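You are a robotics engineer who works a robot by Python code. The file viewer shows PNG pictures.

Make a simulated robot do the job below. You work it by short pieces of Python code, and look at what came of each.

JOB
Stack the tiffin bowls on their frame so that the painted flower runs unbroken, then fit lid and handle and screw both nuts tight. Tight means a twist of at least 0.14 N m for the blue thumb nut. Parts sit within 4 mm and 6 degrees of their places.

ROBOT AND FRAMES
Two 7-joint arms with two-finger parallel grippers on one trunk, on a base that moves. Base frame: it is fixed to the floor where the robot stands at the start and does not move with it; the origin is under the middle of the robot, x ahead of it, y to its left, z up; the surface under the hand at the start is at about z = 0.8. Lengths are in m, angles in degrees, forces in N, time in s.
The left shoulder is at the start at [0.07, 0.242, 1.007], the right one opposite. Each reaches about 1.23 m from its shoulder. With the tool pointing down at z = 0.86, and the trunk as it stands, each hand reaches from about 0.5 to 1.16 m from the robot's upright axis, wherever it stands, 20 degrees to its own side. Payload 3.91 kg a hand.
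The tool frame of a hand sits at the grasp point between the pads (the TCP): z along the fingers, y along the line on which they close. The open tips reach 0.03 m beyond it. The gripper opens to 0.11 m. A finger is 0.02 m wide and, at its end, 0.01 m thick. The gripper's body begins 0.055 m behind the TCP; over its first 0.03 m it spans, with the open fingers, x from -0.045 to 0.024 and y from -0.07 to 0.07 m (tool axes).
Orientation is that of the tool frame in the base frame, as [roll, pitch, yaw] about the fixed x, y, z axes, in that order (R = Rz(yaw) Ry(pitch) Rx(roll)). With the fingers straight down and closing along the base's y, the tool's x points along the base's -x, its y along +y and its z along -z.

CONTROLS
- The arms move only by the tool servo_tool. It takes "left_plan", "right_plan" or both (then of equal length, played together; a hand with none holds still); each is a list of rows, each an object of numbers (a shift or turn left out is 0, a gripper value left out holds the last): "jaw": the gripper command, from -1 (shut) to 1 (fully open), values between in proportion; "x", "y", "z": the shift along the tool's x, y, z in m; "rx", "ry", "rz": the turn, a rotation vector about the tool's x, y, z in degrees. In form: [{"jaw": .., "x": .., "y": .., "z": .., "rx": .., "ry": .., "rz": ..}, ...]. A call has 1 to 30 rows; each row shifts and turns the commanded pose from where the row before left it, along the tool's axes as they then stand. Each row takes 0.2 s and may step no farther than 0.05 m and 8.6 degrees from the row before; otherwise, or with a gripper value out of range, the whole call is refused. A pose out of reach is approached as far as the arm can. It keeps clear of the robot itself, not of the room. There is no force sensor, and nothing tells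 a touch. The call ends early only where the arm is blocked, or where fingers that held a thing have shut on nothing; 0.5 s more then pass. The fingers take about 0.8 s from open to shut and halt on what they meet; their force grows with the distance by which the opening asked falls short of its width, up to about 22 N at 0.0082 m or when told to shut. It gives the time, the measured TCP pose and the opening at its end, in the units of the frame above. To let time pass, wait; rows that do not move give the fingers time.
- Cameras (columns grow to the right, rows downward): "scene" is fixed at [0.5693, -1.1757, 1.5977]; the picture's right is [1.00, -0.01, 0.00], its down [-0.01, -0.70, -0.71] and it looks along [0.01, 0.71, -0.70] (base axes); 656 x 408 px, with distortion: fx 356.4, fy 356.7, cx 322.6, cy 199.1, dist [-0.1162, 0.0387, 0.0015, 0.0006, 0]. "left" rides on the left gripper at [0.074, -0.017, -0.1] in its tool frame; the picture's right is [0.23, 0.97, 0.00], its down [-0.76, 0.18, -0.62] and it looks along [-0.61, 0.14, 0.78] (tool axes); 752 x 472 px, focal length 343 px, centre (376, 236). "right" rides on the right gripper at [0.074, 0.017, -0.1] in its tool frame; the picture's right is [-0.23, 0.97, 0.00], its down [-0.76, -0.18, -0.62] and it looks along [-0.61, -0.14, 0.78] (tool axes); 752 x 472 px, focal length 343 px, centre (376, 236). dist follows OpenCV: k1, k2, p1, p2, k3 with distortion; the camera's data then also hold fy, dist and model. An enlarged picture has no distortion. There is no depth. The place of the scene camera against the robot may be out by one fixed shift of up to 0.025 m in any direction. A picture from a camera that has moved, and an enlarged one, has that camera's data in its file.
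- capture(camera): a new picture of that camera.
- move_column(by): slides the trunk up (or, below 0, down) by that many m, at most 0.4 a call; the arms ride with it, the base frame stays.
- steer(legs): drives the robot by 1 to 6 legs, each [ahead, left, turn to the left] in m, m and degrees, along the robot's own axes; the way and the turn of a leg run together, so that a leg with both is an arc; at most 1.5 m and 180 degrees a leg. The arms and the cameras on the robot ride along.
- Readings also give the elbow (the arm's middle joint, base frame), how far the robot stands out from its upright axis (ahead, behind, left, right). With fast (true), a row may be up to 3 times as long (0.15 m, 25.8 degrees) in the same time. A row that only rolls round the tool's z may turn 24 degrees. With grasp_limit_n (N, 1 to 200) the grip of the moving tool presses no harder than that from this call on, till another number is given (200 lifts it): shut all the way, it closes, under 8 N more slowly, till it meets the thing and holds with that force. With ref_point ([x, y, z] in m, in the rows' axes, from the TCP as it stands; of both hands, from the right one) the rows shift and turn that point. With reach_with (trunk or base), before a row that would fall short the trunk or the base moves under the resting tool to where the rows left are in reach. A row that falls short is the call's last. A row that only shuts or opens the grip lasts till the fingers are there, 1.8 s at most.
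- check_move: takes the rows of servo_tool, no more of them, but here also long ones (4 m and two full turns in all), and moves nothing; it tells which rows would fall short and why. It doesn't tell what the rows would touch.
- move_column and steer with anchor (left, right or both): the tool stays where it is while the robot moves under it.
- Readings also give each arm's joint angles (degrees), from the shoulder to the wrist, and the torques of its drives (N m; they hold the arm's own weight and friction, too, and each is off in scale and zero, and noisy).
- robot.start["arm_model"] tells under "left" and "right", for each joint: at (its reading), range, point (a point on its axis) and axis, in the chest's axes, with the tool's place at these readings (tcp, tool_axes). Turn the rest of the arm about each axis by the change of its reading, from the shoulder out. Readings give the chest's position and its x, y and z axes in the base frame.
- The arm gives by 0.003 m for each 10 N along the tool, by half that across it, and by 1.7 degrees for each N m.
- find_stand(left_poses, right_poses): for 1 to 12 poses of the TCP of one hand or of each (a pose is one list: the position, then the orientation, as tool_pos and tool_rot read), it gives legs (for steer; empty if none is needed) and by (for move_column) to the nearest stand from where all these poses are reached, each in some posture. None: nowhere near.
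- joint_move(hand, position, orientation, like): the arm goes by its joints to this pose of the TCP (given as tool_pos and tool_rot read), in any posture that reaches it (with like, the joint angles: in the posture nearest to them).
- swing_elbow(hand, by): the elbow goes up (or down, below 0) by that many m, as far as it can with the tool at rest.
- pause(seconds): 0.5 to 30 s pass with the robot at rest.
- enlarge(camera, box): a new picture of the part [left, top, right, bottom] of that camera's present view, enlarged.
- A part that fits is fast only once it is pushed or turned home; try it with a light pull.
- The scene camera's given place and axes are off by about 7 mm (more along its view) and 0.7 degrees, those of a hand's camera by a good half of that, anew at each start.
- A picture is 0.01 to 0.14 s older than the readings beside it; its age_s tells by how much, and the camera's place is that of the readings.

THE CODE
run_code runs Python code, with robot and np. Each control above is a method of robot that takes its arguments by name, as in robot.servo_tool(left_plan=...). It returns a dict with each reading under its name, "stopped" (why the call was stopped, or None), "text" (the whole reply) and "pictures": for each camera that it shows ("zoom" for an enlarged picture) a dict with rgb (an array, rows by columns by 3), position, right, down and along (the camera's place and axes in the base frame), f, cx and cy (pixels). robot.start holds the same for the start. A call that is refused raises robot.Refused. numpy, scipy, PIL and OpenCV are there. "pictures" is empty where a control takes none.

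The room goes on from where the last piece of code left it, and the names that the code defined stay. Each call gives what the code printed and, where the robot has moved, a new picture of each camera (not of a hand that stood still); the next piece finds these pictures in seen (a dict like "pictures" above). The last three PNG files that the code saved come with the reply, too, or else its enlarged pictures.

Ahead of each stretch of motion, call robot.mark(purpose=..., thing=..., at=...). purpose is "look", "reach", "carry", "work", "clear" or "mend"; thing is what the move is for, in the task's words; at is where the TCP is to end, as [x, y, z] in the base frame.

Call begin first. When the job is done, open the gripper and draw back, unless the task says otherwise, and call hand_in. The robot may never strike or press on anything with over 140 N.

Request:
begin()

```text
The code runs in /workdir/runs/start0.
t: 0.0
left_tool_pos: [0.8133, -0.043, 1.1207]
left_tool_rot: [179.9, 0.0, 179.9]
left_width: 0.1097
left_joint angles: [101.8, 17.1, -72.6, 80.0, -82.3, 111.9, -113.9]
left_joint torques: [50.15, -4.2, 7.83, -1.53, 0.85, 0.02, -0.58]
left_elbow: [0.5839, 0.3692, 1.1243]
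right_tool_pos: [0.5048, -0.5417, 1.1221]
right_tool_rot: [-180.0, 0.0, 180.0]
right_width: 0.11
right_joint angles: [16.2, 114.6, 4.9, 117.5, 121.1, -97.1, 27.0]
right_joint torques: [18.81, 34.64, 18.49, -8.12, -0.29, 0.36, -0.27]
right_elbow: [0.0413, -0.7338, 1.2365]
trunk travel left (down, up): [-0.452, 0.488]
robot x, y, heading: [0.0002, -0.0004, -0.3]
stands out: [0.874, 0.27, 0.456, 0.834]
chest position: [0.0072, -0.0037, 1.0057]
chest axes: [[1.0, 0.0, -0.0079], [0.0, 1.0, 0.0038], [0.0079, -0.0038, 1.0]]
at 0 s; pictures: scene, right, left
```

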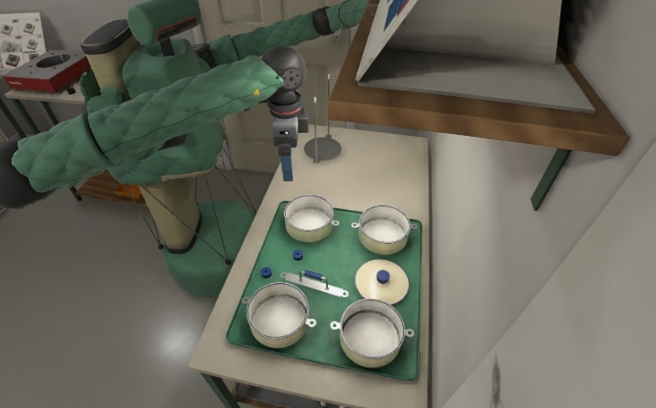

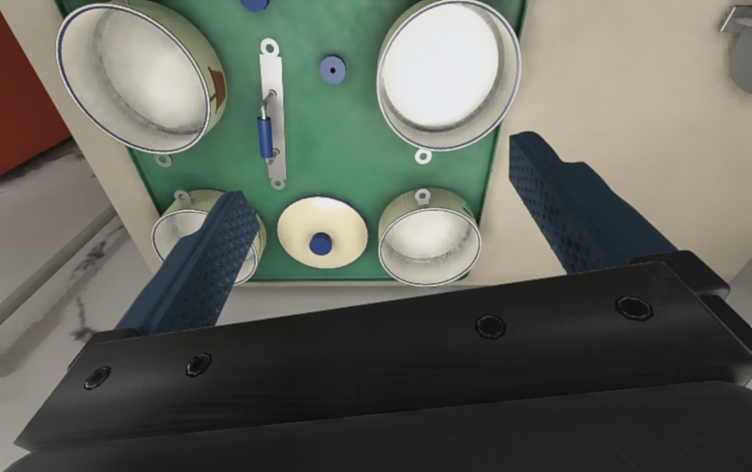

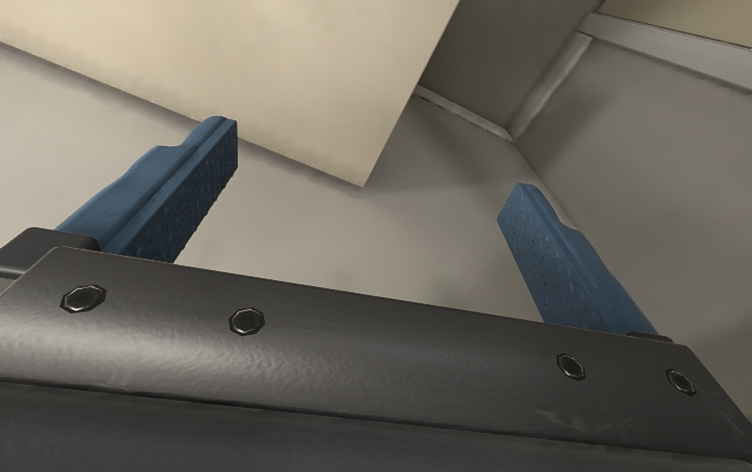

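```python
from PIL import Image
import json
print(robot.start.keys())
print(json.dumps(robot.start['arm_model']))
for k,p in robot.start['pictures'].items():
    print(k,{a:b for a,b in p.items() if a!='rgb'})
z1=robot.enlarge(camera='scene',box=[220,180,440,390])
z2=robot.enlarge(camera='scene',box=[270,60,380,180])
print(z1['text'])
print({a:b for a,b in z1['pictures']['zoom'].items() if a!='rgb'},z1['pictures']['zoom']['rgb'].shape)
```

```text
dict_keys(['stopped', 'text', 't', 'left_tool_pos', 'left_tool_rot', 'left_width', 'left_joint angles', 'left_joint torques', 'left_elbow', 'right_tool_pos', 'right_tool_rot', 'right_width', 'right_joint angles', 'right_joint torques', 'right_elbow', 'trunk travel left (down, up)', 'robot x, y, heading', 'stands out', 'chest position', 'chest axes', 'pictures', 'arm_model'])
{"left": {"at": [101.75, 17.07, -72.62, 80.02, -82.28, 111.89, -113.86], "range": [[-66.0, 170.0], [-23.0, 147.0], [-147.0, 147.0], [2.0, 144.0], [-164.0, 164.0], [-115.0, 115.0], [-172.0, 172.0]], "point": [[0.0621, 0.1597, 0.0006], [0.0621, 0.2463, 0.0003], [0.2137, 0.294, 0.0329], [0.5752, 0.3716, 0.1221], [0.667, 0.2531, 0.1886], [0.7924, -0.0342, 0.3189], [0.7933, -0.0345, 0.264]], "axis": [[0.0, -1.0, 0.0038], [-0.2114, 0.0037, 0.9774], [-0.9344, -0.2942, -0.201], [0.2874, -0.289, -0.9132], [-0.3694, 0.8462, -0.3841], [0.9143, 0.4048, 0.0125], [-0.0164, 0.0061, 0.9998]], "slides": [false, false, false, false, false, false, false], "tcp": [0.7955, -0.0354, 0.129], "tool_axes": [[-0.9999, -0.0003, -0.0164], [-0.0002, 1.0, -0.0061], [0.0164, -0.0061, -0.9998]]}, "right": {"at": [16.22, 114.64, 4.9, 117.51, 121.15, -97.07, 27.05], "range": [[-66.0, 170.0], [-23.0, 147.0], [-147.0, 147.0], [2.0, 144.0], [-164.0, 164.0], [-115.0, 115.0], [-172.0, 172.0]],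 "point": [[0.0621, -0.1521, 0.0018], [0.0621, -0.2387, 0.0021], [0.0427, -0.3859, 0.0675], [0.032, -0.7281, 0.2333], [0.185, -0.6851, 0.274], [0.4844, -0.5317, 0.3192], [0.4852, -0.5321, 0.2642]], "axis": [[0.0, -1.0, 0.0038], [-0.958, -0.0011, -0.2868], [-0.1196, -0.9074, 0.4028], [-0.3415, 0.4186, 0.8415], [0.8821, 0.4519, 0.1331], [0.4544, -0.8907, 0.0128], [0.0148, -0.0068, -0.9999]], "slides": [false, false, false, false, false, false, false], "tcp": [0.4872, -0.533, 0.1293], "tool_axes": [[-0.9999, 0.0002, -0.0148], [0.0003, 1.0, -0.0068], [0.0148, -0.0068, -0.9999]]}}
scene {'position': array([ 0.5693, -1.1757,  1.5977]), 'right': array([ 0.9999, -0.0119,  0.    ]), 'down': array([-0.0083, -0.7003, -0.7138]), 'along': array([ 0.0085,  0.7137, -0.7004]), 'f': 356.4, 'cx': 322.6, 'cy': 199.1, 'fy': 356.7, 'dist': array([-0.1162,  0.0387,  0.0015,  0.0006,  0.    ]), 'model': 'radial', 'age_s': 0.131}
right {'position': array([ 0.4321, -0.5268,  1.2225]), 'right': array([ 0.2273,  0.9738, -0.0017]), 'down': array([ 0.7621, -0.1768,  0.6229]), 'along': array([ 0.6063, -0.1428, -0.7823]), 'f': 342.7, 'cx': 376.0, 'cy': 236.0, 'age_s': 0.117}
left {'position': array([ 0.7401, -0.0607,  1.2213]), 'right': array([-0.2276,  0.9738,  0.0014]), 'down': array([0.7613, 0.1771, 0.6238]), 'along': array([ 0.6071,  0.143 , -0.7816]), 'f': 342.7, 'cx': 376.0, 'cy': 236.0, 'age_s': 0.125}
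1.89 times; it has an f, cx and cy of its own
{'position': array([ 0.5693, -1.1757,  1.5977]), 'right': array([ 0.9999, -0.0119,  0.    ]), 'down': array([-0.0083, -0.7003, -0.7138]), 'along': array([ 0.0085,  0.7137, -0.7004]), 'f': 673.1, 'cx': 313.3, 'cy': 36.6, 'age_s': 0.131} (412, 656, 3)
at 0 s; pictures: 002_zoom.png, 003_zoom.png
```

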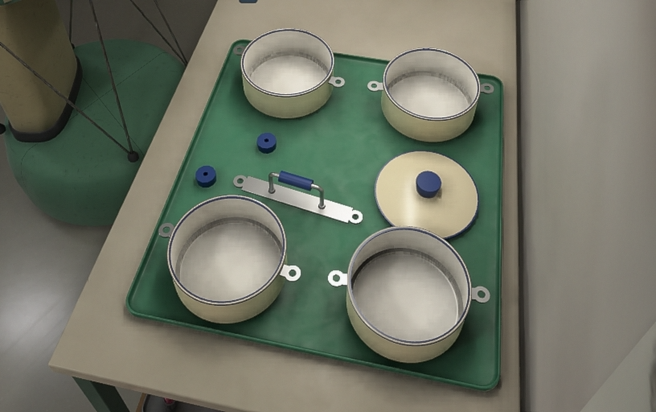

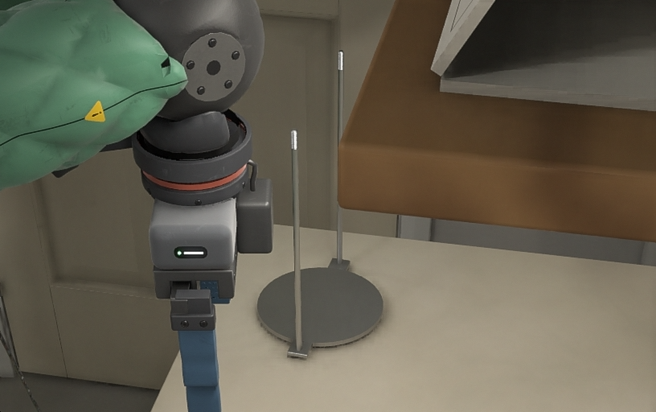

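```python
def save(p,name):
    Image.fromarray(p['rgb']).save(name)
def zoom(cam,box,name=None):
    r=robot.enlarge(camera=cam,box=list(map(int,box)))
    p=r['pictures']['zoom']
    if name: save(p,name)
    return p
za=zoom('scene',[310,0,656,215],'a.png')
zb=zoom('right',[30,0,300,170],'b.png')
zc=zoom('right',[330,0,600,300],'c.png')
```

```text
at 0 s; pictures: a.png, b.png, c.png
```

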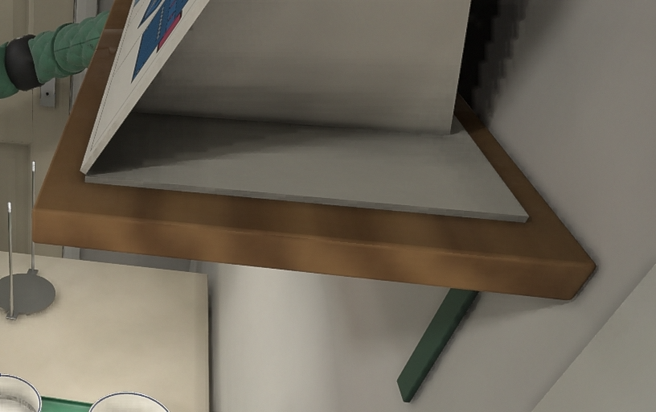

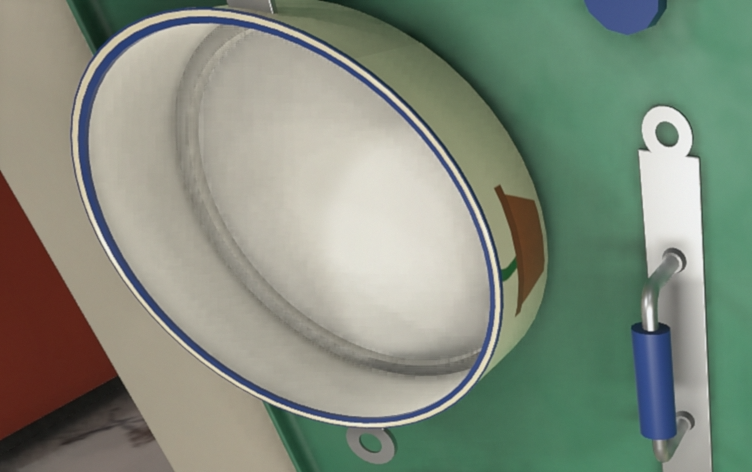

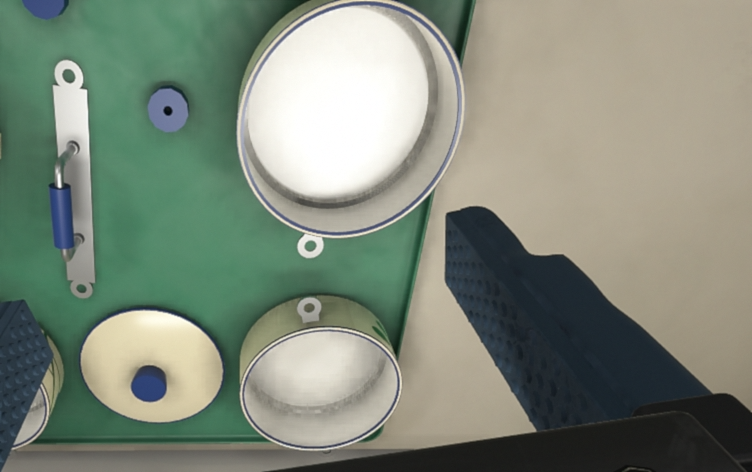

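```python
import cv2
from scipy.spatial.transform import Rotation as Rot
from scipy.optimize import least_squares
np.set_printoptions(precision=4,suppress=True,linewidth=150)
def ray(p,u,v):
    if 'dist' in p and p.get('dist') is not None:
        K=np.array([[p['f'],0,p['cx']],[0,p['fy'],p['cy']],[0,0,1]])
        x,y=cv2.undistortPoints(np.array([[[u,v]]],float),K,np.array(p['dist']))[0,0]
    else:
        x=(u-p['cx'])/p['f']; y=(v-p['cy'])/p['f']
    d=x*np.array(p['right'])+y*np.array(p['down'])+np.array(p['along'])
    return np.array(p['position']),d/np.linalg.norm(d)
def onz(p,u,v,z):
    o,d=ray(p,u,v); return o+d*(z-o[2])/d[2]
def proj(p,X):
    X=np.atleast_2d(X)-np.array(p['position'])
    x=X@p['right'];y=X@p['down'];z=X@p['along']
    x=x/z;y=y/z
    if p.get('dist') is not None:
        k1,k2,p1,p2,k3=p['dist'];r2=x*x+y*y
        s=1+k1*r2+k2*r2**2+k3*r2**3
        x,y=x*s+2*p1*x*y+p2*(r2+2*x*x),y*s+p1*(r2+2*y*y)+2*p2*x*y
        return np.c_[p['f']*x+p['cx'],p['fy']*y+p['cy']]
    return np.c_[p['f']*x+p['cx'],p['f']*y+p['cy']]
def tri(*obs):
    A=np.zeros((3,3));b=np.zeros(3);rs=[]
    for p,u,v in obs:
        o,d=ray(p,u,v);M=np.eye(3)-np.outer(d,d);A+=M;b+=M@o;rs.append((o,M))
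    X=np.linalg.solve(A,b)
    return X,[round(float(np.linalg.norm(M@(X-o))),4) for o,M in rs]
S0=robot.start['pictures']['scene'];R0=robot.start['pictures']['right'];L0=robot.start['pictures']['left']
Z1=z1['pictures']['zoom'];Z2=z2['pictures']['zoom']
print('nut1',tri((Z1,266.5,139),(zc,168,110)))
print('hole1',tri((Z1,240,180),(zc,68,75)))
print('hole2',tri((Z1,356,216.5),(zc,82,289)))
print('lugB',tri((Z1,338,82),(zc,311,245)))
print('lugC',tri((Z1,374,86),(zc,309,307)))
print('lugA',tri((Z1,292,273),(zb,371,443)))
print('knob',tri((Z1,429,180),(zc,149,386)))
for u,v in [(429,137),(428,400),(190,366),(300,125)]:
    print(onz(S0,u,v,0.8))
print('frame',onz(Z2,320,305,0.805),onz(Z2,299,347,0.805),onz(Z2,339,263,0.805))
print('corner left cam',onz(L0,362,186,0.8))
zd=zoom('right',[652,0,752,110],'a.png')
ze=zoom('right',[370,180,490,290],'b.png')
zf=zoom('right',[140,180,280,290],'c.png')
```

```text
nut1 (array([ 0.5093, -0.5931,  0.8224]), [0.0003, 0.0003])
hole1 (array([ 0.4749, -0.6542,  0.812 ]), [0.0002, 0.0002])
hole2 (array([ 0.6311, -0.7116,  0.8113]), [0.0003, 0.0003])
lugB (array([ 0.614 , -0.5135,  0.8538]), [0.0005, 0.0005])
lugC (array([ 0.6664, -0.5226,  0.8545]), [0.0003, 0.0003])
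lugA (array([ 0.5495, -0.8099,  0.8548]), [0.0006, 0.0006])
knob (array([ 0.7267, -0.678 ,  0.8423]), [0.001, 0.001])
[ 1.0035 -0.0174  0.8   ]
[ 0.7915 -0.9626  0.8   ]
[ 0.2779 -0.8877  0.8   ]
[0.4917 0.0703 0.8   ]
frame [ 0.5822 -0.0974  0.805 ] [ 0.559 -0.172  0.805] [ 0.6052 -0.0163  0.805 ]
corner left cam [ 0.9841 -0.0233  0.8   ]
at 0 s; pictures: a.png, b.png, c.png
```

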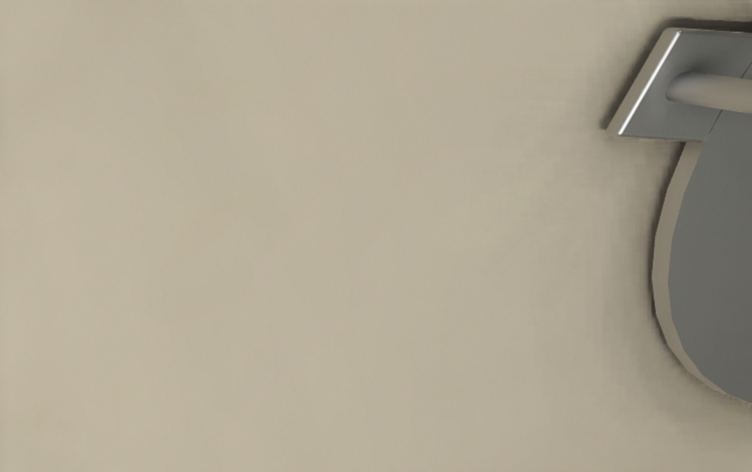

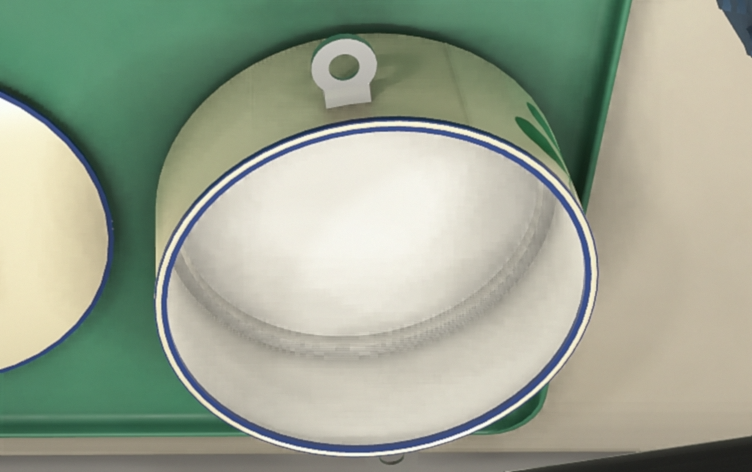

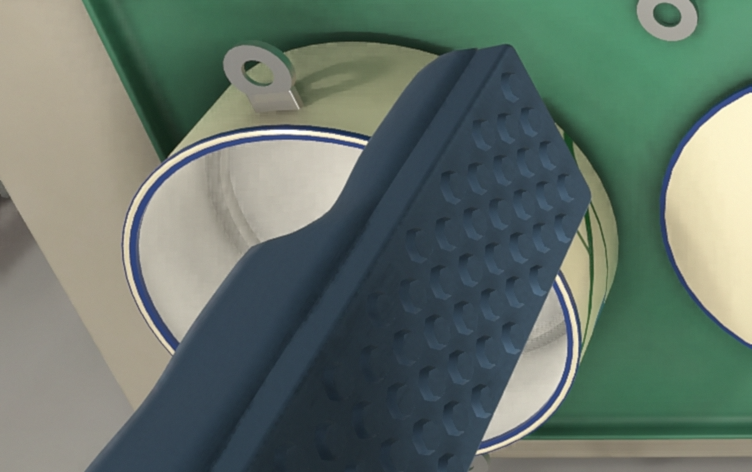

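```python
u_=np.array([0.976,-0.219,0]);v_=np.array([0.219,0.976,0])
P=np.array([0.7915,-0.9626,0.8])
def onplane(p,u,v,P,n):
    o,d=ray(p,u,v); return o+d*((P-o)@n)/(d@n)
for off in [0,0.02,0.04]:
    print(off,[onplane(za,u,v,P+off*u_,u_) for u,v in [(596,265),(573,299),(410,402)]])
for z in [1.35,1.38,1.4,1.42]:
    print(z,[onz(za,u,v,z) for u,v in [(596,265),(34,208),(112,0),(480,108)]])
# rods
for (ub,vb),(ut,vt) in [((299,347),(294,131)),((339,263),(340,52))]:
    B=onz(Z2,ub,vb,0.805)
    print(B,onplane(Z2,ut,vt,B,np.array([0,1,0])))
zg=zoom('scene',[295,125,355,170],'a.png')
zh=zoom('scene',[295,68,355,112],'b.png')
zi=zoom('scene',[250,240,360,308],'c.png')
```

```text
0 [array([ 0.7872, -0.9818,  1.4661]), array([ 0.7869, -0.9832,  1.4512]), array([ 0.7991, -0.9286,  1.3353])]
0.02 [array([ 0.8128, -0.9591,  1.4506]), array([ 0.8125, -0.9606,  1.434 ]), array([ 0.8262, -0.8995,  1.3045])]
0.04 [array([ 0.8384, -0.9363,  1.4351]), array([ 0.838 , -0.938 ,  1.4168]), array([ 0.8532, -0.8705,  1.2736])]
1.35 [array([ 0.9793, -0.811 ,  1.35  ]), array([ 0.5837, -0.7257,  1.35  ]), array([ 0.7197, -0.0879,  1.35  ]), array([ 1.0529, -0.5234,  1.35  ])]
1.38 [array([ 0.9296, -0.8551,  1.38  ]), array([ 0.582 , -0.7802,  1.38  ]), array([ 0.7015, -0.2196,  1.38  ]), array([ 0.9943, -0.6024,  1.38  ])]
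1.4 [array([ 0.8965, -0.8846,  1.4   ]), array([ 0.5808, -0.8165,  1.4   ]), array([ 0.6893, -0.3075,  1.4   ]), array([ 0.9553, -0.6551,  1.4   ])]
1.42 [array([ 0.8634, -0.914 ,  1.42  ]), array([ 0.5796, -0.8529,  1.42  ]), array([ 0.6772, -0.3953,  1.42  ]), array([ 0.9162, -0.7077,  1.42  ])]
[ 0.559 -0.172  0.805] [ 0.5575 -0.172   1.0564]
[ 0.6052 -0.0163  0.805 ] [ 0.6034 -0.0163  1.0592]
at 0 s; pictures: a.png, b.png, c.png
```

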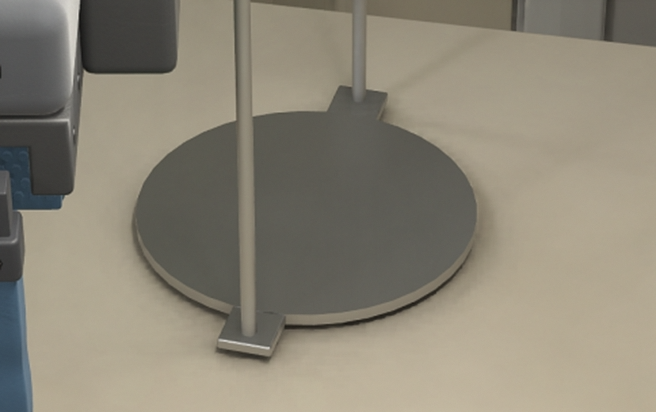

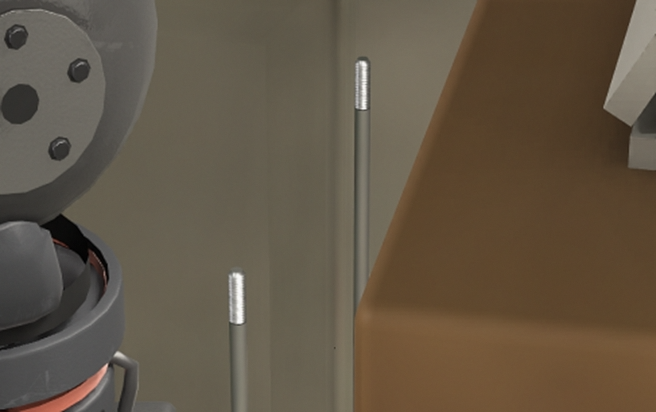

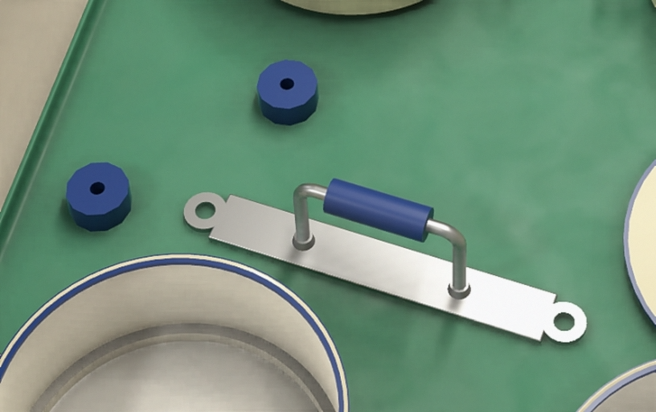

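```python
print('wall floor line',[ (onz(L0,u,v,0.0), (onz(L0,u,v,0.0)-P)@u_) for u,v in [(420,86),(506,129)]])
SZ={'scene':(656,408),'left':(752,472),'right':(752,472)}
def cap(cam):
    return robot.capture(camera=cam)['pictures'][cam]
def zoom_at(cam,X,k=6,full=None,name=None):
    p=full if full is not None else (S0 if cam=='scene' else cap(cam))
    u,v=proj(p,X)[0];W,H=SZ[cam];w,h=W/k,H/k
    l=np.clip(u-w/2,0,W-w);t=np.clip(v-h/2,0,H-h)
    return zoom(cam,[l,t,l+w,t+h],name)
bowl0={'A':onz(Z1,227,249,0.866),'B':onz(Z1,288,62,0.866),'C':onz(Z1,431,83,0.866),'D':onz(Z1,409,286,0.866)}
print(bowl0)
ZS={k:zoom_at('scene',bowl0[k]-[0,0,0.015],5) for k in bowl0}
def montage(ims,name,cols=2):
    ims=[i['rgb'] if isinstance(i,dict) else i for i in ims]
    h=max(i.shape[0] for i in ims);w=max(i.shape[1] for i in ims)
    rows=(len(ims)+cols-1)//cols
    M=np.zeros((rows*h,cols*w,3),np.uint8)
    for n,i in enumerate(ims):
        M[(n//cols)*h:(n//cols)*h+i.shape[0],(n%cols)*w:(n%cols)*w+i.shape[1]]=i
    Image.fromarray(M).save(name)
montage([ZS[k] for k in 'BCAD'],'a.png')
ZR={'A':zoom('right',[30,0,320,182]),'B':zoom('right',[310,0,600,182]),'C':ze,'D':zf}
montage([ZR[k] for k in 'AB'],'b.png')
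```

```text
wall floor line [(array([1.0235, 0.16  , 0.    ]), np.float64(-0.01943947809456929)), (array([1.0944, 0.5114, 0.    ]), np.float64(-0.027205450641859544))]
{'A': array([ 0.4726, -0.785 ,  0.866 ]), 'B': array([ 0.5397, -0.4839,  0.866 ]), 'C': array([ 0.7477, -0.5282,  0.866 ]), 'D': array([ 0.6812, -0.8325,  0.866 ])}
at 0 s; pictures: a.png, b.png
```

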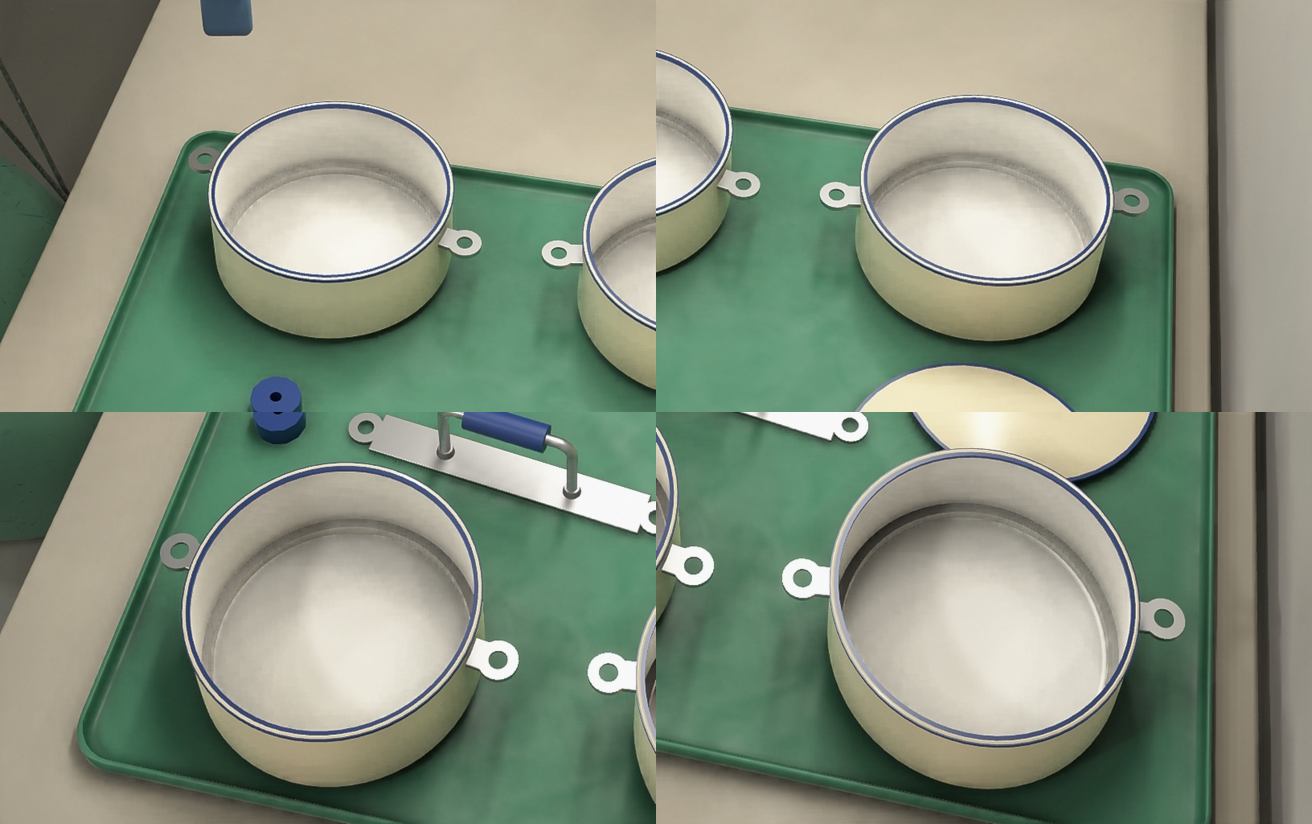

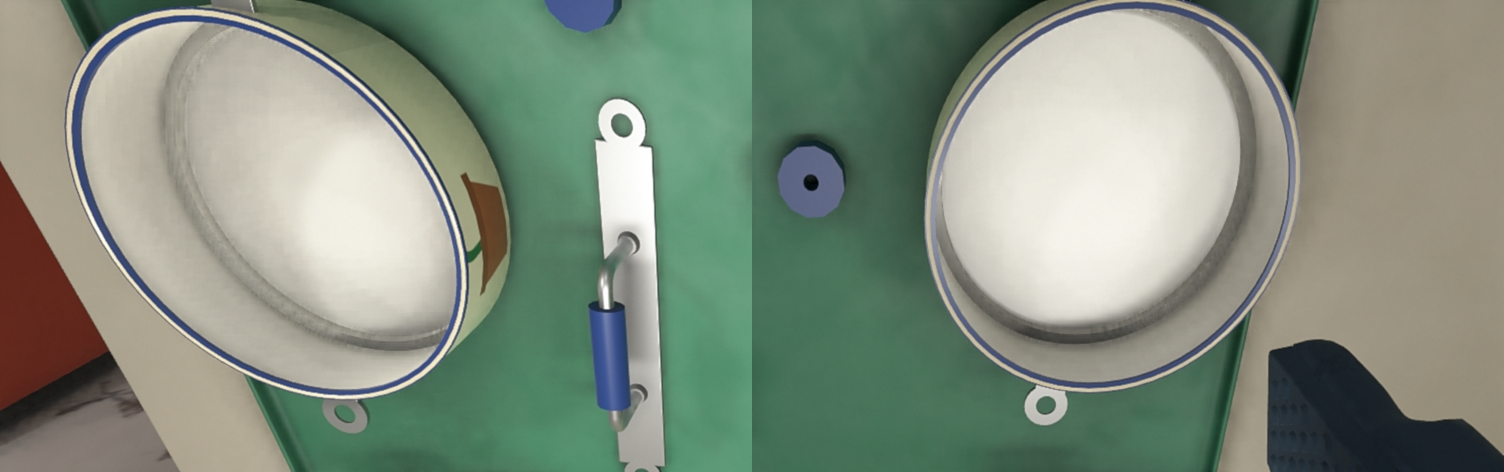

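```python
from scipy.ndimage import map_coordinates, gaussian_filter
from scipy.optimize import minimize
def circ(c,r,n=(0,0,1),N=72,a0=0,a1=360):
    n=np.array(n,float);n/=np.linalg.norm(n);a=np.array([1,0,0])-n*n[0];a/=np.linalg.norm(a);b=np.cross(n,a)
    t=np.radians(np.linspace(a0,a1,N,endpoint=False))
    return np.array(c)+r*(np.outer(np.cos(t),a)+np.outer(np.sin(t),b))
def normals(q):
    t=np.roll(q,-1,0)-np.roll(q,1,0);t/=np.linalg.norm(t,axis=1)[:,None];return np.c_[t[:,1],-t[:,0]]
def rim_points(p,c,r,n=(0,0,1),W=14,N=180):
    # cream ridge between two blue lines
    im=p['rgb'].astype(float);Rr=gaussian_filter(im[...,0],0.6);Bl=gaussian_filter(im[...,2]-im[...,0],0.6)
    X=circ(c,r,n,N);q=proj(p,X);nn=normals(q);s=np.arange(-W,W+.01,0.25);out=[]
    for Xi,qi,ni in zip(X,q,nn):
        pts=qi+np.outer(s,ni)
        if pts.min()<1 or pts[:,0].max()>im.shape[1]-2 or pts[:,1].max()>im.shape[0]-2: continue
        a=map_coordinates(Rr,pts[:,::-1].T,order=1);b=map_coordinates(Bl,pts[:,::-1].T,order=1)
        rad=(Xi-c)/r;w=abs((proj(p,Xi+rad*0.0013)[0]-qi)@ni)+0.7;k=max(2,int(round(w*4)))
        if 2*k+2>=len(s): continue
        sc=a[k:-k]-np.maximum(a[:-2*k],a[2*k:]);bl=np.maximum(b[:-2*k],b[2*k:])
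        sc=np.where(bl>8,sc,-99);i=sc.argmax()
        if sc[i]>12:
            j=i+k;lo=j-k;hi=j+k+1;seg=a[lo:hi];th=(seg.max()+max(seg[0],seg[-1]))/2;wt=np.clip(seg-th,0,None)
            out.append(qi+ni*(wt@s[lo:hi])/wt.sum())
    return np.array(out)
def rays(p,uv):
    uv=np.atleast_2d(uv);x=(uv[:,0]-p['cx'])/p['f'];y=(uv[:,1]-p['cy'])/p['f']
    return np.outer(x,p['right'])+np.outer(y,p['down'])+p['along']
def circ_res(p,uv,c,r,n=(0,0,1)):
    n=np.array(n,float);n/=np.linalg.norm(n);d=rays(p,uv);o=p['position'];t=((c-o)@n)/(d@n);X=o+d*t[:,None]
    return np.linalg.norm(X-c,axis=1)-r
def draw(p,curves=(),pts=(),s=1):
    im=cv2.resize(p['rgb'],None,fx=s,fy=s,interpolation=cv2.INTER_CUBIC) if s!=1 else p['rgb'].copy()
    for X in curves:
        for q in proj(p,X):
            if np.all(np.abs(q)<5000): cv2.circle(im,(int(round((q[0]+.5)*s-.5)),int(round((q[1]+.5)*s-.5))),1,(255,0,0),-1)
    for q in pts: cv2.circle(im,(int(round((q[0]+.5)*s-.5)),int(round((q[1]+.5)*s-.5))),1,(255,0,255),-1)
    return im
def ring_px(p,c,n=(0,0,1),ri=0.0045,ro=0.010,W=14,uv0=None,wo=1.0):
    im=p['rgb'].astype(float);g=np.stack([gaussian_filter(im[...,k],1.0) for k in range(3)],-1)
    gy,gx=np.gradient(g,axis=(0,1));c0=proj(p,c)[0]
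    qs=[proj(p,circ(c,r,n,48)) for r in (ri,ro)];q=np.vstack(qs);nn=np.vstack([normals(x) for x in qs]);w=np.r_[np.ones(48),wo*np.ones(48)]
    base=np.zeros(2) if uv0 is None else np.array(uv0)-c0
    def sc(d):
        co=(q+d)[:,::-1].T;e=0
        for k in range(3): e=e+(map_coordinates(gx[...,k],co,order=1)*nn[:,0]+map_coordinates(gy[...,k],co,order=1)*nn[:,1])**2
        return -np.mean(w*e**0.25)
    best=min(((sc(base+[a,b]),a,b) for a in np.arange(-W,W+1,1.5) for b in np.arange(-W,W+1,1.5)))
    x0=base+best[1:];r=minimize(sc,x0,method='Nelder-Mead',options=dict(initial_simplex=[x0,x0+[.7,0],x0+[0,.7]],xatol=.02))
    return c0+r.x,q+r.x
ims=[]
for k in 'ABCD':
    c=bowl0[k].copy();r=0.0655
    for it,W in enumerate([22,10,7]):
        a=rim_points(ZS[k],c,r,W=W);b=rim_points(ZR[k],c,r,W=W+4)
        f=least_squares(lambda x:np.r_[circ_res(ZS[k],a,x[:3],x[3]),circ_res(ZR[k],b,x[:3],x[3])],np.r_[c,r],loss='soft_l1',f_scale=0.0003)
        c,r=f.x[:3],f.x[3]
    print(k,c,r,len(a),len(b),np.median(abs(f.fun)))
    for p,uv in((ZS[k],a),(ZR[k],b)):
        g=least_squares(lambda x:circ_res(p,uv,np.r_[x[:2],c[2]],x[2]),np.r_[c[:2],r],loss='soft_l1',f_scale=0.0003);print('    ',g.x,np.median(abs(g.fun)))
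    bowl0[k]=c;ims.append(draw(ZR[k],[],b))
montage(ims,'a.png')
lug_px={'B':[(205,158),(465,242)],'C':[(181,195),(475,200)],'A':[(179,139),(498,248)],'D':[(146,166),(508,206)]}
ims=[];lugS={}
for k in 'ABCD':
    L=[];Q=[];U=[]
    for uv in lug_px[k]:
        u,q=ring_px(ZS[k],onz(ZS[k],*uv,0.8545),W=3);L.append(onz(ZS[k],*u,0.8545));Q+=list(q);U.append(u)
    d=L[1]-L[0];lugS[k]=U;print(k,L,(L[0]+L[1])/2,np.linalg.norm(d),np.degrees(np.arctan2(d[1],d[0])))
    ims.append(draw(ZS[k],[],Q[::3]))
montage(ims,'b.png')
```

```text
A [ 0.4722 -0.781   0.8656] 0.06879364128127857 180 177 0.00011992377072449212
     [ 0.472  -0.781   0.0687] 7.081260701063963e-05
     [ 0.4724 -0.7809  0.0688] 0.0001377470376367207
B [ 0.5388 -0.4798  0.8655] 0.06892016971811712 180 162 0.00016813685526700928
     [ 0.5386 -0.4799  0.0688] 0.00011666284971875024
     [ 0.539  -0.4797  0.069 ] 5.163465424044833e-05
C [ 0.7485 -0.5265  0.8673] 0.06891967538998815 180 180 0.0005231063341656281
     [ 0.748  -0.5269  0.0688] 0.00011055497807464787
     [ 0.7493 -0.526   0.0692] 0.00016513973974181806
D [ 0.6817 -0.8273  0.8669] 0.0687793480510136 174 106 0.0002063087600086
     [ 0.6814 -0.8274  0.0688] 5.470735374684538e-05
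     [ 0.6823 -0.8274  0.069 ] 0.00012968347187675838
A [array([ 0.395 , -0.7522,  0.8545]), array([ 0.5492, -0.8095,  0.8545])] [ 0.4721 -0.7809  0.8545] 0.16440624845216525 -20.389809894648806
B [array([ 0.4635, -0.4459,  0.8545]), array([ 0.6136, -0.5137,  0.8545])] [ 0.5385 -0.4798  0.8545] 0.16464005625963868 -24.290044193662
C [array([ 0.6661, -0.5221,  0.8545]), array([ 0.8309, -0.5284,  0.8545])] [ 0.7485 -0.5253  0.8545] 0.16492245002695427 -2.195396272289524
D [array([ 0.6   , -0.8162,  0.8545]), array([ 0.7636, -0.8373,  0.8545])] [ 0.6818 -0.8267  0.8545] 0.16495494052942533 -7.342724351372276
at 0 s; pictures: a.png, b.png
```

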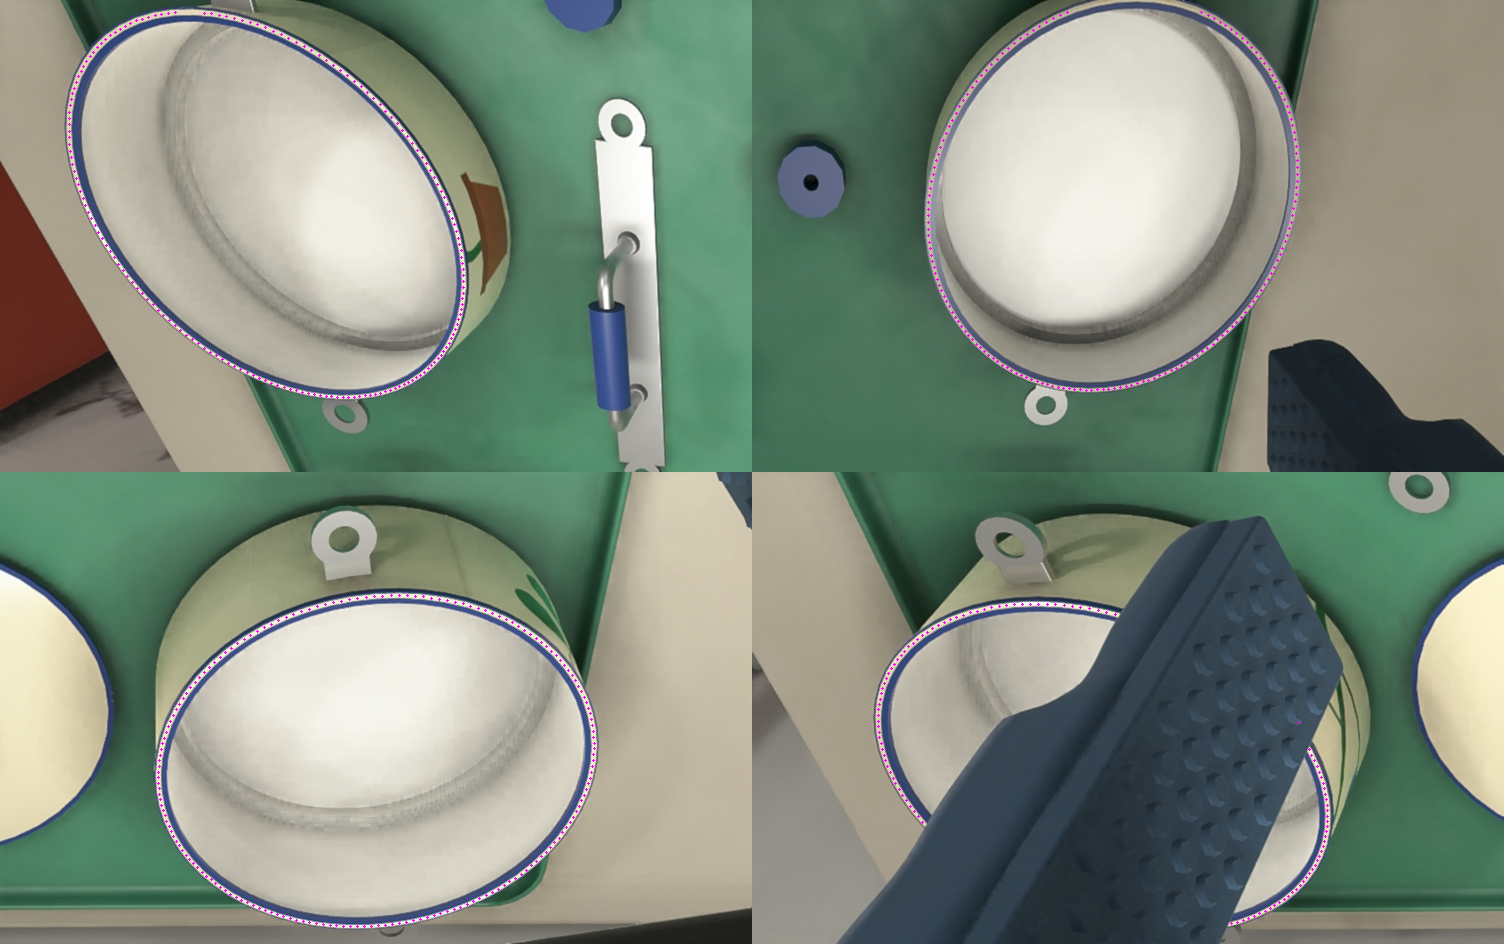

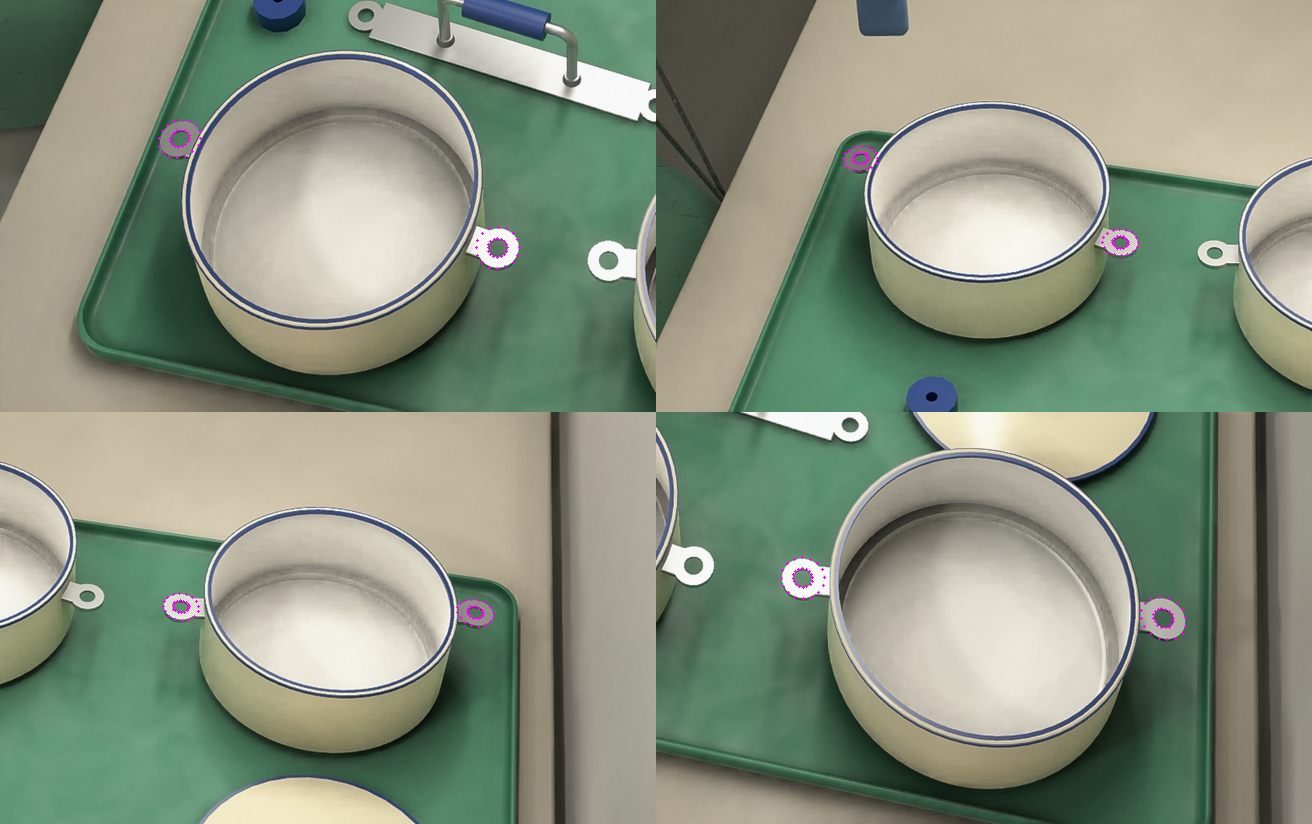

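```python
print('door foot',onz(S0,230,169,0),onz(S0,270,177,0),'left cam side wall',onz(L0,510,128,0),onz(L0,578,36,0))
AM=robot.start['arm_model'];st=robot.start
def RM(rpy): return Rot.from_euler('xyz',rpy,degrees=True).as_matrix()
def RPY(R): return Rot.from_matrix(R).as_euler('xyz',degrees=True)
def Rz(a): return Rot.from_euler('z',a,degrees=True).as_matrix()
RD=np.diag([-1.,1,-1])
def down(a): return Rz(a)@RD
def fk(h,q,s=None,dz=0):
    s=s or st;m=AM[h];R=np.eye(3);t=np.zeros(3);pts=[]
    for i in range(7):
        p=np.array(m['point'][i]);a=np.array(m['axis'][i]);pts.append(R@p+t)
        Ri=Rot.from_rotvec(a/np.linalg.norm(a)*np.radians(q[i]-m['at'][i])).as_matrix()
        t=t+R@(p-Ri@p);R=R@Ri
    C=np.array(s['chest axes']).T;c=np.array(s['chest position'])+[0,0,dz]
    return C@(R@np.array(m['tcp'])+t)+c, C@R@np.array(m['tool_axes']).T, np.array(pts)@C.T+c
def ik_track(h,q,poses,s=None,dz=0):
    q=np.array(q,float);out=[];rg=np.array(AM[h]['range'])
    for p,R in poses:
        for it in range(6):
            def e(q):
                a,b,_=fk(h,q,s,dz);return np.r_[p-a,0.3*Rot.from_matrix(R@b.T).as_rotvec()]
            e0=e(q)
            if np.linalg.norm(e0)<2e-4: break
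            J=np.array([(e0-e(q+0.01*np.eye(7)[i]))/0.01 for i in range(7)]).T
            q=np.clip(q+J.T@np.linalg.solve(J@J.T+1e-9*np.eye(6),e0),rg[:,0],rg[:,1])
        out.append(q.copy())
    return out
def lerp(p0,R0_,p1,R1,n):
    w=Rot.from_matrix(R1@R0_.T).as_rotvec()
    return [(p0+(p1-p0)*t,Rot.from_rotvec(w*t).as_matrix()@R0_) for t in np.arange(1,n+1)/n]
for h in('left','right'): print(fk(h,st[h+'_joint angles'])[0],st[h+'_tool_pos'])
def pose(h,s=None):
    s=s or st;return np.array(s[h+'_tool_pos'],float),RM(s[h+'_tool_rot'])
CAMT={}
for h,p in(('left',L0),('right',R0)):
    t,R=pose(h);CAMT[h]=(R.T@(p['position']-t),R.T@np.c_[p['right'],p['down'],p['along']]);print(CAMT[h])
def vcam(h,t,R):
    o,A=CAMT[h];A=R@A;return dict(position=t+R@o,right=A[:,0],down=A[:,1],along=A[:,2],f=342.7,cx=376,cy=236)
mL=np.ones((472,752),np.uint8)
cv2.fillPoly(mL,[np.array([(0,235),(55,225),(150,147),(210,115),(240,120),(240,170),(187,262),(545,318),(497,220),(520,180),(585,230),(655,332),(752,400),(752,472),(0,472)])],0)
mL[0]=0;mL[:,0]=0;mL[:,-1]=0
dL=cv2.distanceTransform(mL,cv2.DIST_L2,5)
tg=np.array([[0.605,-0.016,1.058],[0.559,-0.172,1.058],[0.567,-0.417,0.835],[0.751,-0.456,0.835],[0.69,-0.757,0.835],[0.605,-0.016,0.85],[0.559,-0.172,0.85]])
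def Rlook(az,pitch,roll):
    z=np.array([np.cos(np.radians(az))*np.cos(np.radians(pitch)),np.sin(np.radians(az))*np.cos(np.radians(pitch)),-np.sin(np.radians(pitch))])
    x=np.array([0,0,1.])-z*z[2];x/=np.linalg.norm(x);return np.c_[x,np.cross(z,x),z]@Rz(roll)
res=[]
for cpos in [(0.79,0.06,1.27),(0.80,0.03,1.25),(0.79,0.06,1.22),(0.81,0.03,1.22)]:
  rr=[]
  for az in range(-150,-80,5):
    for pt in range(0,40,5):
      for ro in range(-40,41,10):
        R=Rlook(az,pt,ro);t=np.array(cpos)-R@CAMT['left'][0];q=proj(vcam('left',t,R),tg)
        m=map_coordinates(dL,q[:,::-1].T,order=0);rr.append((float(m.min()),cpos,az,pt,ro,t.round(3).tolist()))
  rr.sort(reverse=True);print(*rr[:4],sep='\n')
```

```text
door foot [-0.0629  0.7643  0.    ] [ 0.2306  0.6729 -0.    ] left cam side wall [1.0876 0.5239 0.    ] [0.7707 0.5939 0.    ]
[ 0.8039 -0.0391  1.1291] [0.8133, -0.043, 1.1207]
[ 0.4955 -0.5374  1.1288] [0.5048, -0.5417, 1.1221]
(array([ 0.0732, -0.0177, -0.1006]), array([[ 0.2293, -0.761 , -0.6068],
       [ 0.9734,  0.1795,  0.1427],
       [ 0.0003, -0.6235,  0.7819]]))
(array([ 0.0727,  0.0149, -0.1004]), array([[-0.2273, -0.7621, -0.6063],
       [ 0.9738, -0.1768, -0.1428],
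       [ 0.0017, -0.6229,  0.7823]]))
(19.393798828125, (0.79, 0.06, 1.27), -120, 20, 20, [0.763, -0.004, 1.165])
(15.181398391723633, (0.79, 0.06, 1.27), -120, 25, 20, [0.768, 0.004, 1.16])
(14.990697860717773, (0.79, 0.06, 1.27), -140, 25, 10, [0.741, 0.025, 1.159])
(14.581398010253906, (0.79, 0.06, 1.27), -115, 15, 40, [0.787, -0.026, 1.179])
(16.390697479248047, (0.8, 0.03, 1.25), -145, 25, 10, [0.749, -0.0, 1.139])
(11.58759880065918, (0.8, 0.03, 1.25), -125, 20, 20, [0.767, -0.031, 1.145])
(10.790699005126953, (0.8, 0.03, 1.25), -140, 25, 10, [0.751, -0.005, 1.139])
(10.0, (0.8, 0.03, 1.25), -125, 20, 40, [0.786, -0.048, 1.152])
(13.0, (0.79, 0.06, 1.22), -115, 10, 40, [0.783, -0.033, 1.136])
(12.984498977661133, (0.79, 0.06, 1.22), -140, 20, 10, [0.734, 0.019, 1.115])
(9.39069938659668, (0.79, 0.06, 1.22), -135, 20, 10, [0.738, 0.015, 1.115])
(8.787599563598633, (0.79, 0.06, 1.22), -120, 20, 20, [0.763, -0.004, 1.115])
(8.399999618530273, (0.81, 0.03, 1.22), -130, 15, 40, [0.784, -0.053, 1.129])
(6.0, (0.81, 0.03, 1.22), -120, 20, 10, [0.772, -0.027, 1.115])
(6.0, (0.81, 0.03, 1.22), -125, 15, 40, [0.792, -0.055, 1.129])
(5.793799877166748, (0.81, 0.03, 1.22), -130, 15, 20, [0.766, -0.035, 1.122])
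at 0 s; pictures: none, as the robot has not moved
```

```python
CMD={'left':(pose('left')[0],down(0)),'right':(pose('right')[0],down(0))}
JAW={'left':1.0,'right':1.0}
def jw(w): return float(np.clip(w/0.055-1,-1,1))
def ang(A,B): return np.degrees(np.linalg.norm(Rot.from_matrix(B@A.T).as_rotvec()))
def dense(start,wps,blend=0.04):
    # polyline with rounded corners; orientation follows piecewise
    Ps=[start[0]]+[np.array(w[0],float) for w in wps];Rs=[start[1]]+[w[1] for w in wps]
    def at(s):
        i=min(int(s),len(Ps)-2);t=s-i
        return Ps[i]+(Ps[i+1]-Ps[i])*t,Rot.from_rotvec(Rot.from_matrix(Rs[i+1]@Rs[i].T).as_rotvec()*t).as_matrix()@Rs[i]
    L=[max(np.linalg.norm(Ps[i+1]-Ps[i]),1e-6) for i in range(len(Ps)-1)];out=[];s0=0
    for i in range(1,len(Ps)):
        if i==len(Ps)-1: out+=[at(s) for s in np.linspace(s0,i,40)];break
        a=i-min(.5,blend/L[i-1]);b=i+min(.5,blend/L[i])
        out+=[at(s) for s in np.linspace(s0,a,40,endpoint=False)]
        A,B,C=at(a),at(i),at(b);wa=Rot.from_matrix(A[1]@B[1].T).as_rotvec();wc=Rot.from_matrix(C[1]@B[1].T).as_rotvec()
        for t in np.linspace(0,1,25,endpoint=False):
            out.append(((1-t)**2*A[0]+2*t*(1-t)*B[0]+t*t*C[0],Rot.from_rotvec((1-t)**2*wa+t*t*wc).as_matrix()@B[1]))
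        s0=b
    return out
def cost(D,v,w): return np.r_[0,np.cumsum([max(np.linalg.norm(b[0]-a[0])/v,ang(a[1],b[1])/w,1e-9) for a,b in zip(D,D[1:])])]
def profile(n,ramp=2):
    k=np.arange(n);return np.minimum(1,np.minimum(k+1,n-k)/(ramp+1))
def nrows(c,ramp=2):
    n=1
    while profile(n,ramp).sum()<c: n+=1
    return n
def sample(D,c,n,ramp=2):
    pr=np.cumsum(profile(n,ramp));out=[]
    for s in pr/pr[-1]*c[-1]:
        x=np.interp(s,c,np.arange(len(D)));i=min(int(x),len(D)-2);t=x-i
        out.append((D[i][0]+(D[i+1][0]-D[i][0])*t,Rot.from_rotvec(Rot.from_matrix(D[i+1][1]@D[i][1].T).as_rotvec()*t).as_matrix()@D[i][1]))
    return out
def to_rows(start,poses,jaws=None):
    p,R=start;rows=[]
    for i,(p1,R1) in enumerate(poses):
        d=R.T@(p1-p);w=np.degrees(Rot.from_matrix(R.T@R1).as_rotvec())
        r={k:float(x) for k,x in zip(('x','y','z','rx','ry','rz'),np.r_[d,w]) if abs(x)>1e-7}
        if jaws is not None and jaws[i] is not None: r['jaw']=float(jaws[i])
        rows.append(r or {'z':0.0});p,R=p1,R1
    return rows
def plan(v=0.04,w=8,blend=0.04,ramp=2,**hands):
    D={h:dense(CMD[h],wp,blend) for h,wp in hands.items()};C={h:cost(D[h],v,w) for h in D}
    n=max(nrows(C[h][-1],ramp) for h in D)
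    return {h:sample(D[h],C[h],n,ramp) for h in D}
LOG=[]
def report(hs=('right',)):
    for h in hs:
        p,R=pose(h);print(h,'pos',p,'err mm',((p-CMD[h][0])*1000).round(1),'rot err',np.degrees(Rot.from_matrix(R@CMD[h][1].T).as_rotvec()).round(2),'w',st[h+'_width'],'\n   q',st[h+'_joint angles'],'tau',st[h+'_joint torques'],'elbow',st[h+'_elbow'])
    print('t',st['t'],'stopped',st['stopped'],'chest',st['chest position'])
def run(P,jaws=None,quiet=False,**kw):
    global st
    n=len(next(iter(P.values())));jaws=jaws or {}
    for i in range(0,n,30):
        a={h+'_plan':to_rows(CMD[h],P[h][i:i+30],jaws[h][i:i+30] if h in jaws else None) for h in P}
        r=robot.servo_tool(**a,**kw);st={**st,**r}
        for h in P:
            CMD[h]=P[h][i:i+30][-1]
            for j in jaws.get(h,[])[i:i+30]:
                if j is not None: JAW[h]=j
        LOG.append((dict(CMD),{k:v for k,v in st.items() if k!='pictures'}))
        if r['stopped']: print(r['text']);break
    if not quiet: report(tuple(P))
    return not r['stopped']
def jramp(h,n,j1,a=0.0,b=1.0):
    return [JAW[h]+(j1-JAW[h])*float(np.clip(((i+1)/n-a)/(b-a),0,1)) for i in range(n)]
def check(P,show=3):
    print(robot.check_move(**{h+'_plan':to_rows(CMD[h],P[h][:30]) for h in P})['text'])
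    for h in P:
        Q=ik_track(h,st[h+'_joint angles'],P[h]);print(h,len(Q))
        for q in Q[::-show][::-1]:
            pts=fk(h,q)[2];print('  ',q.round(0),'elbow',pts[3].round(2),'wrist',pts[5].round(2))
yaw0={'A':-20.4,'B':-24.3,'C':-2.2,'D':-7.3}
def grasp_pose(c,yaw,dz): return (np.array(c)+Rz(yaw)@[0,0.0688,dz],down(yaw))
LOOK=(np.array([0.763,-0.004,1.165]),Rlook(-120,20,20))
P1=plan(left=[LOOK],right=[grasp_pose(bowl0['A'],yaw0['A'],0.065)])
check(P1)
im=L0['rgb'].copy()
for q in proj(vcam('left',*LOOK),tg): cv2.circle(im,tuple(map(int,q)),5,(255,0,0),-1)
Image.fromarray(im).save('a.png')
```

```text
every row is in reach
left 12
   [  98.   18.  -68.   77.  -73.  111. -106.] elbow [0.59 0.37 1.1 ] wrist [ 0.84 -0.    1.31]
   [ 93.  20. -61.  77. -59. 106. -92.] elbow [0.59 0.4  1.05] wrist [0.86 0.06 1.3 ]
   [ 87.  24. -55.  80. -47.  95. -79.] elbow [0.58 0.43 1.  ] wrist [0.86 0.12 1.26]
   [ 82.  27. -51.  85. -41.  84. -71.] elbow [0.56 0.46 0.96] wrist [0.85 0.15 1.23]
right 12
   [ 20. 111.  -3. 117. 116. -97.  28.] elbow [ 0.04 -0.75  1.2 ] wrist [ 0.5  -0.58  1.27]
   [ 29. 109. -18. 116. 111. -94.  29.] elbow [ 0.02 -0.76  1.17] wrist [ 0.5  -0.63  1.22]
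   [ 32. 111. -29. 114. 108. -87.  29.] elbow [ 0.   -0.75  1.17] wrist [ 0.5  -0.68  1.16]
   [ 32. 111. -35. 111. 107. -83.  29.] elbow [-0.   -0.75  1.17] wrist [ 0.5  -0.72  1.12]
at 0 s; pictures: scene, a.png
```

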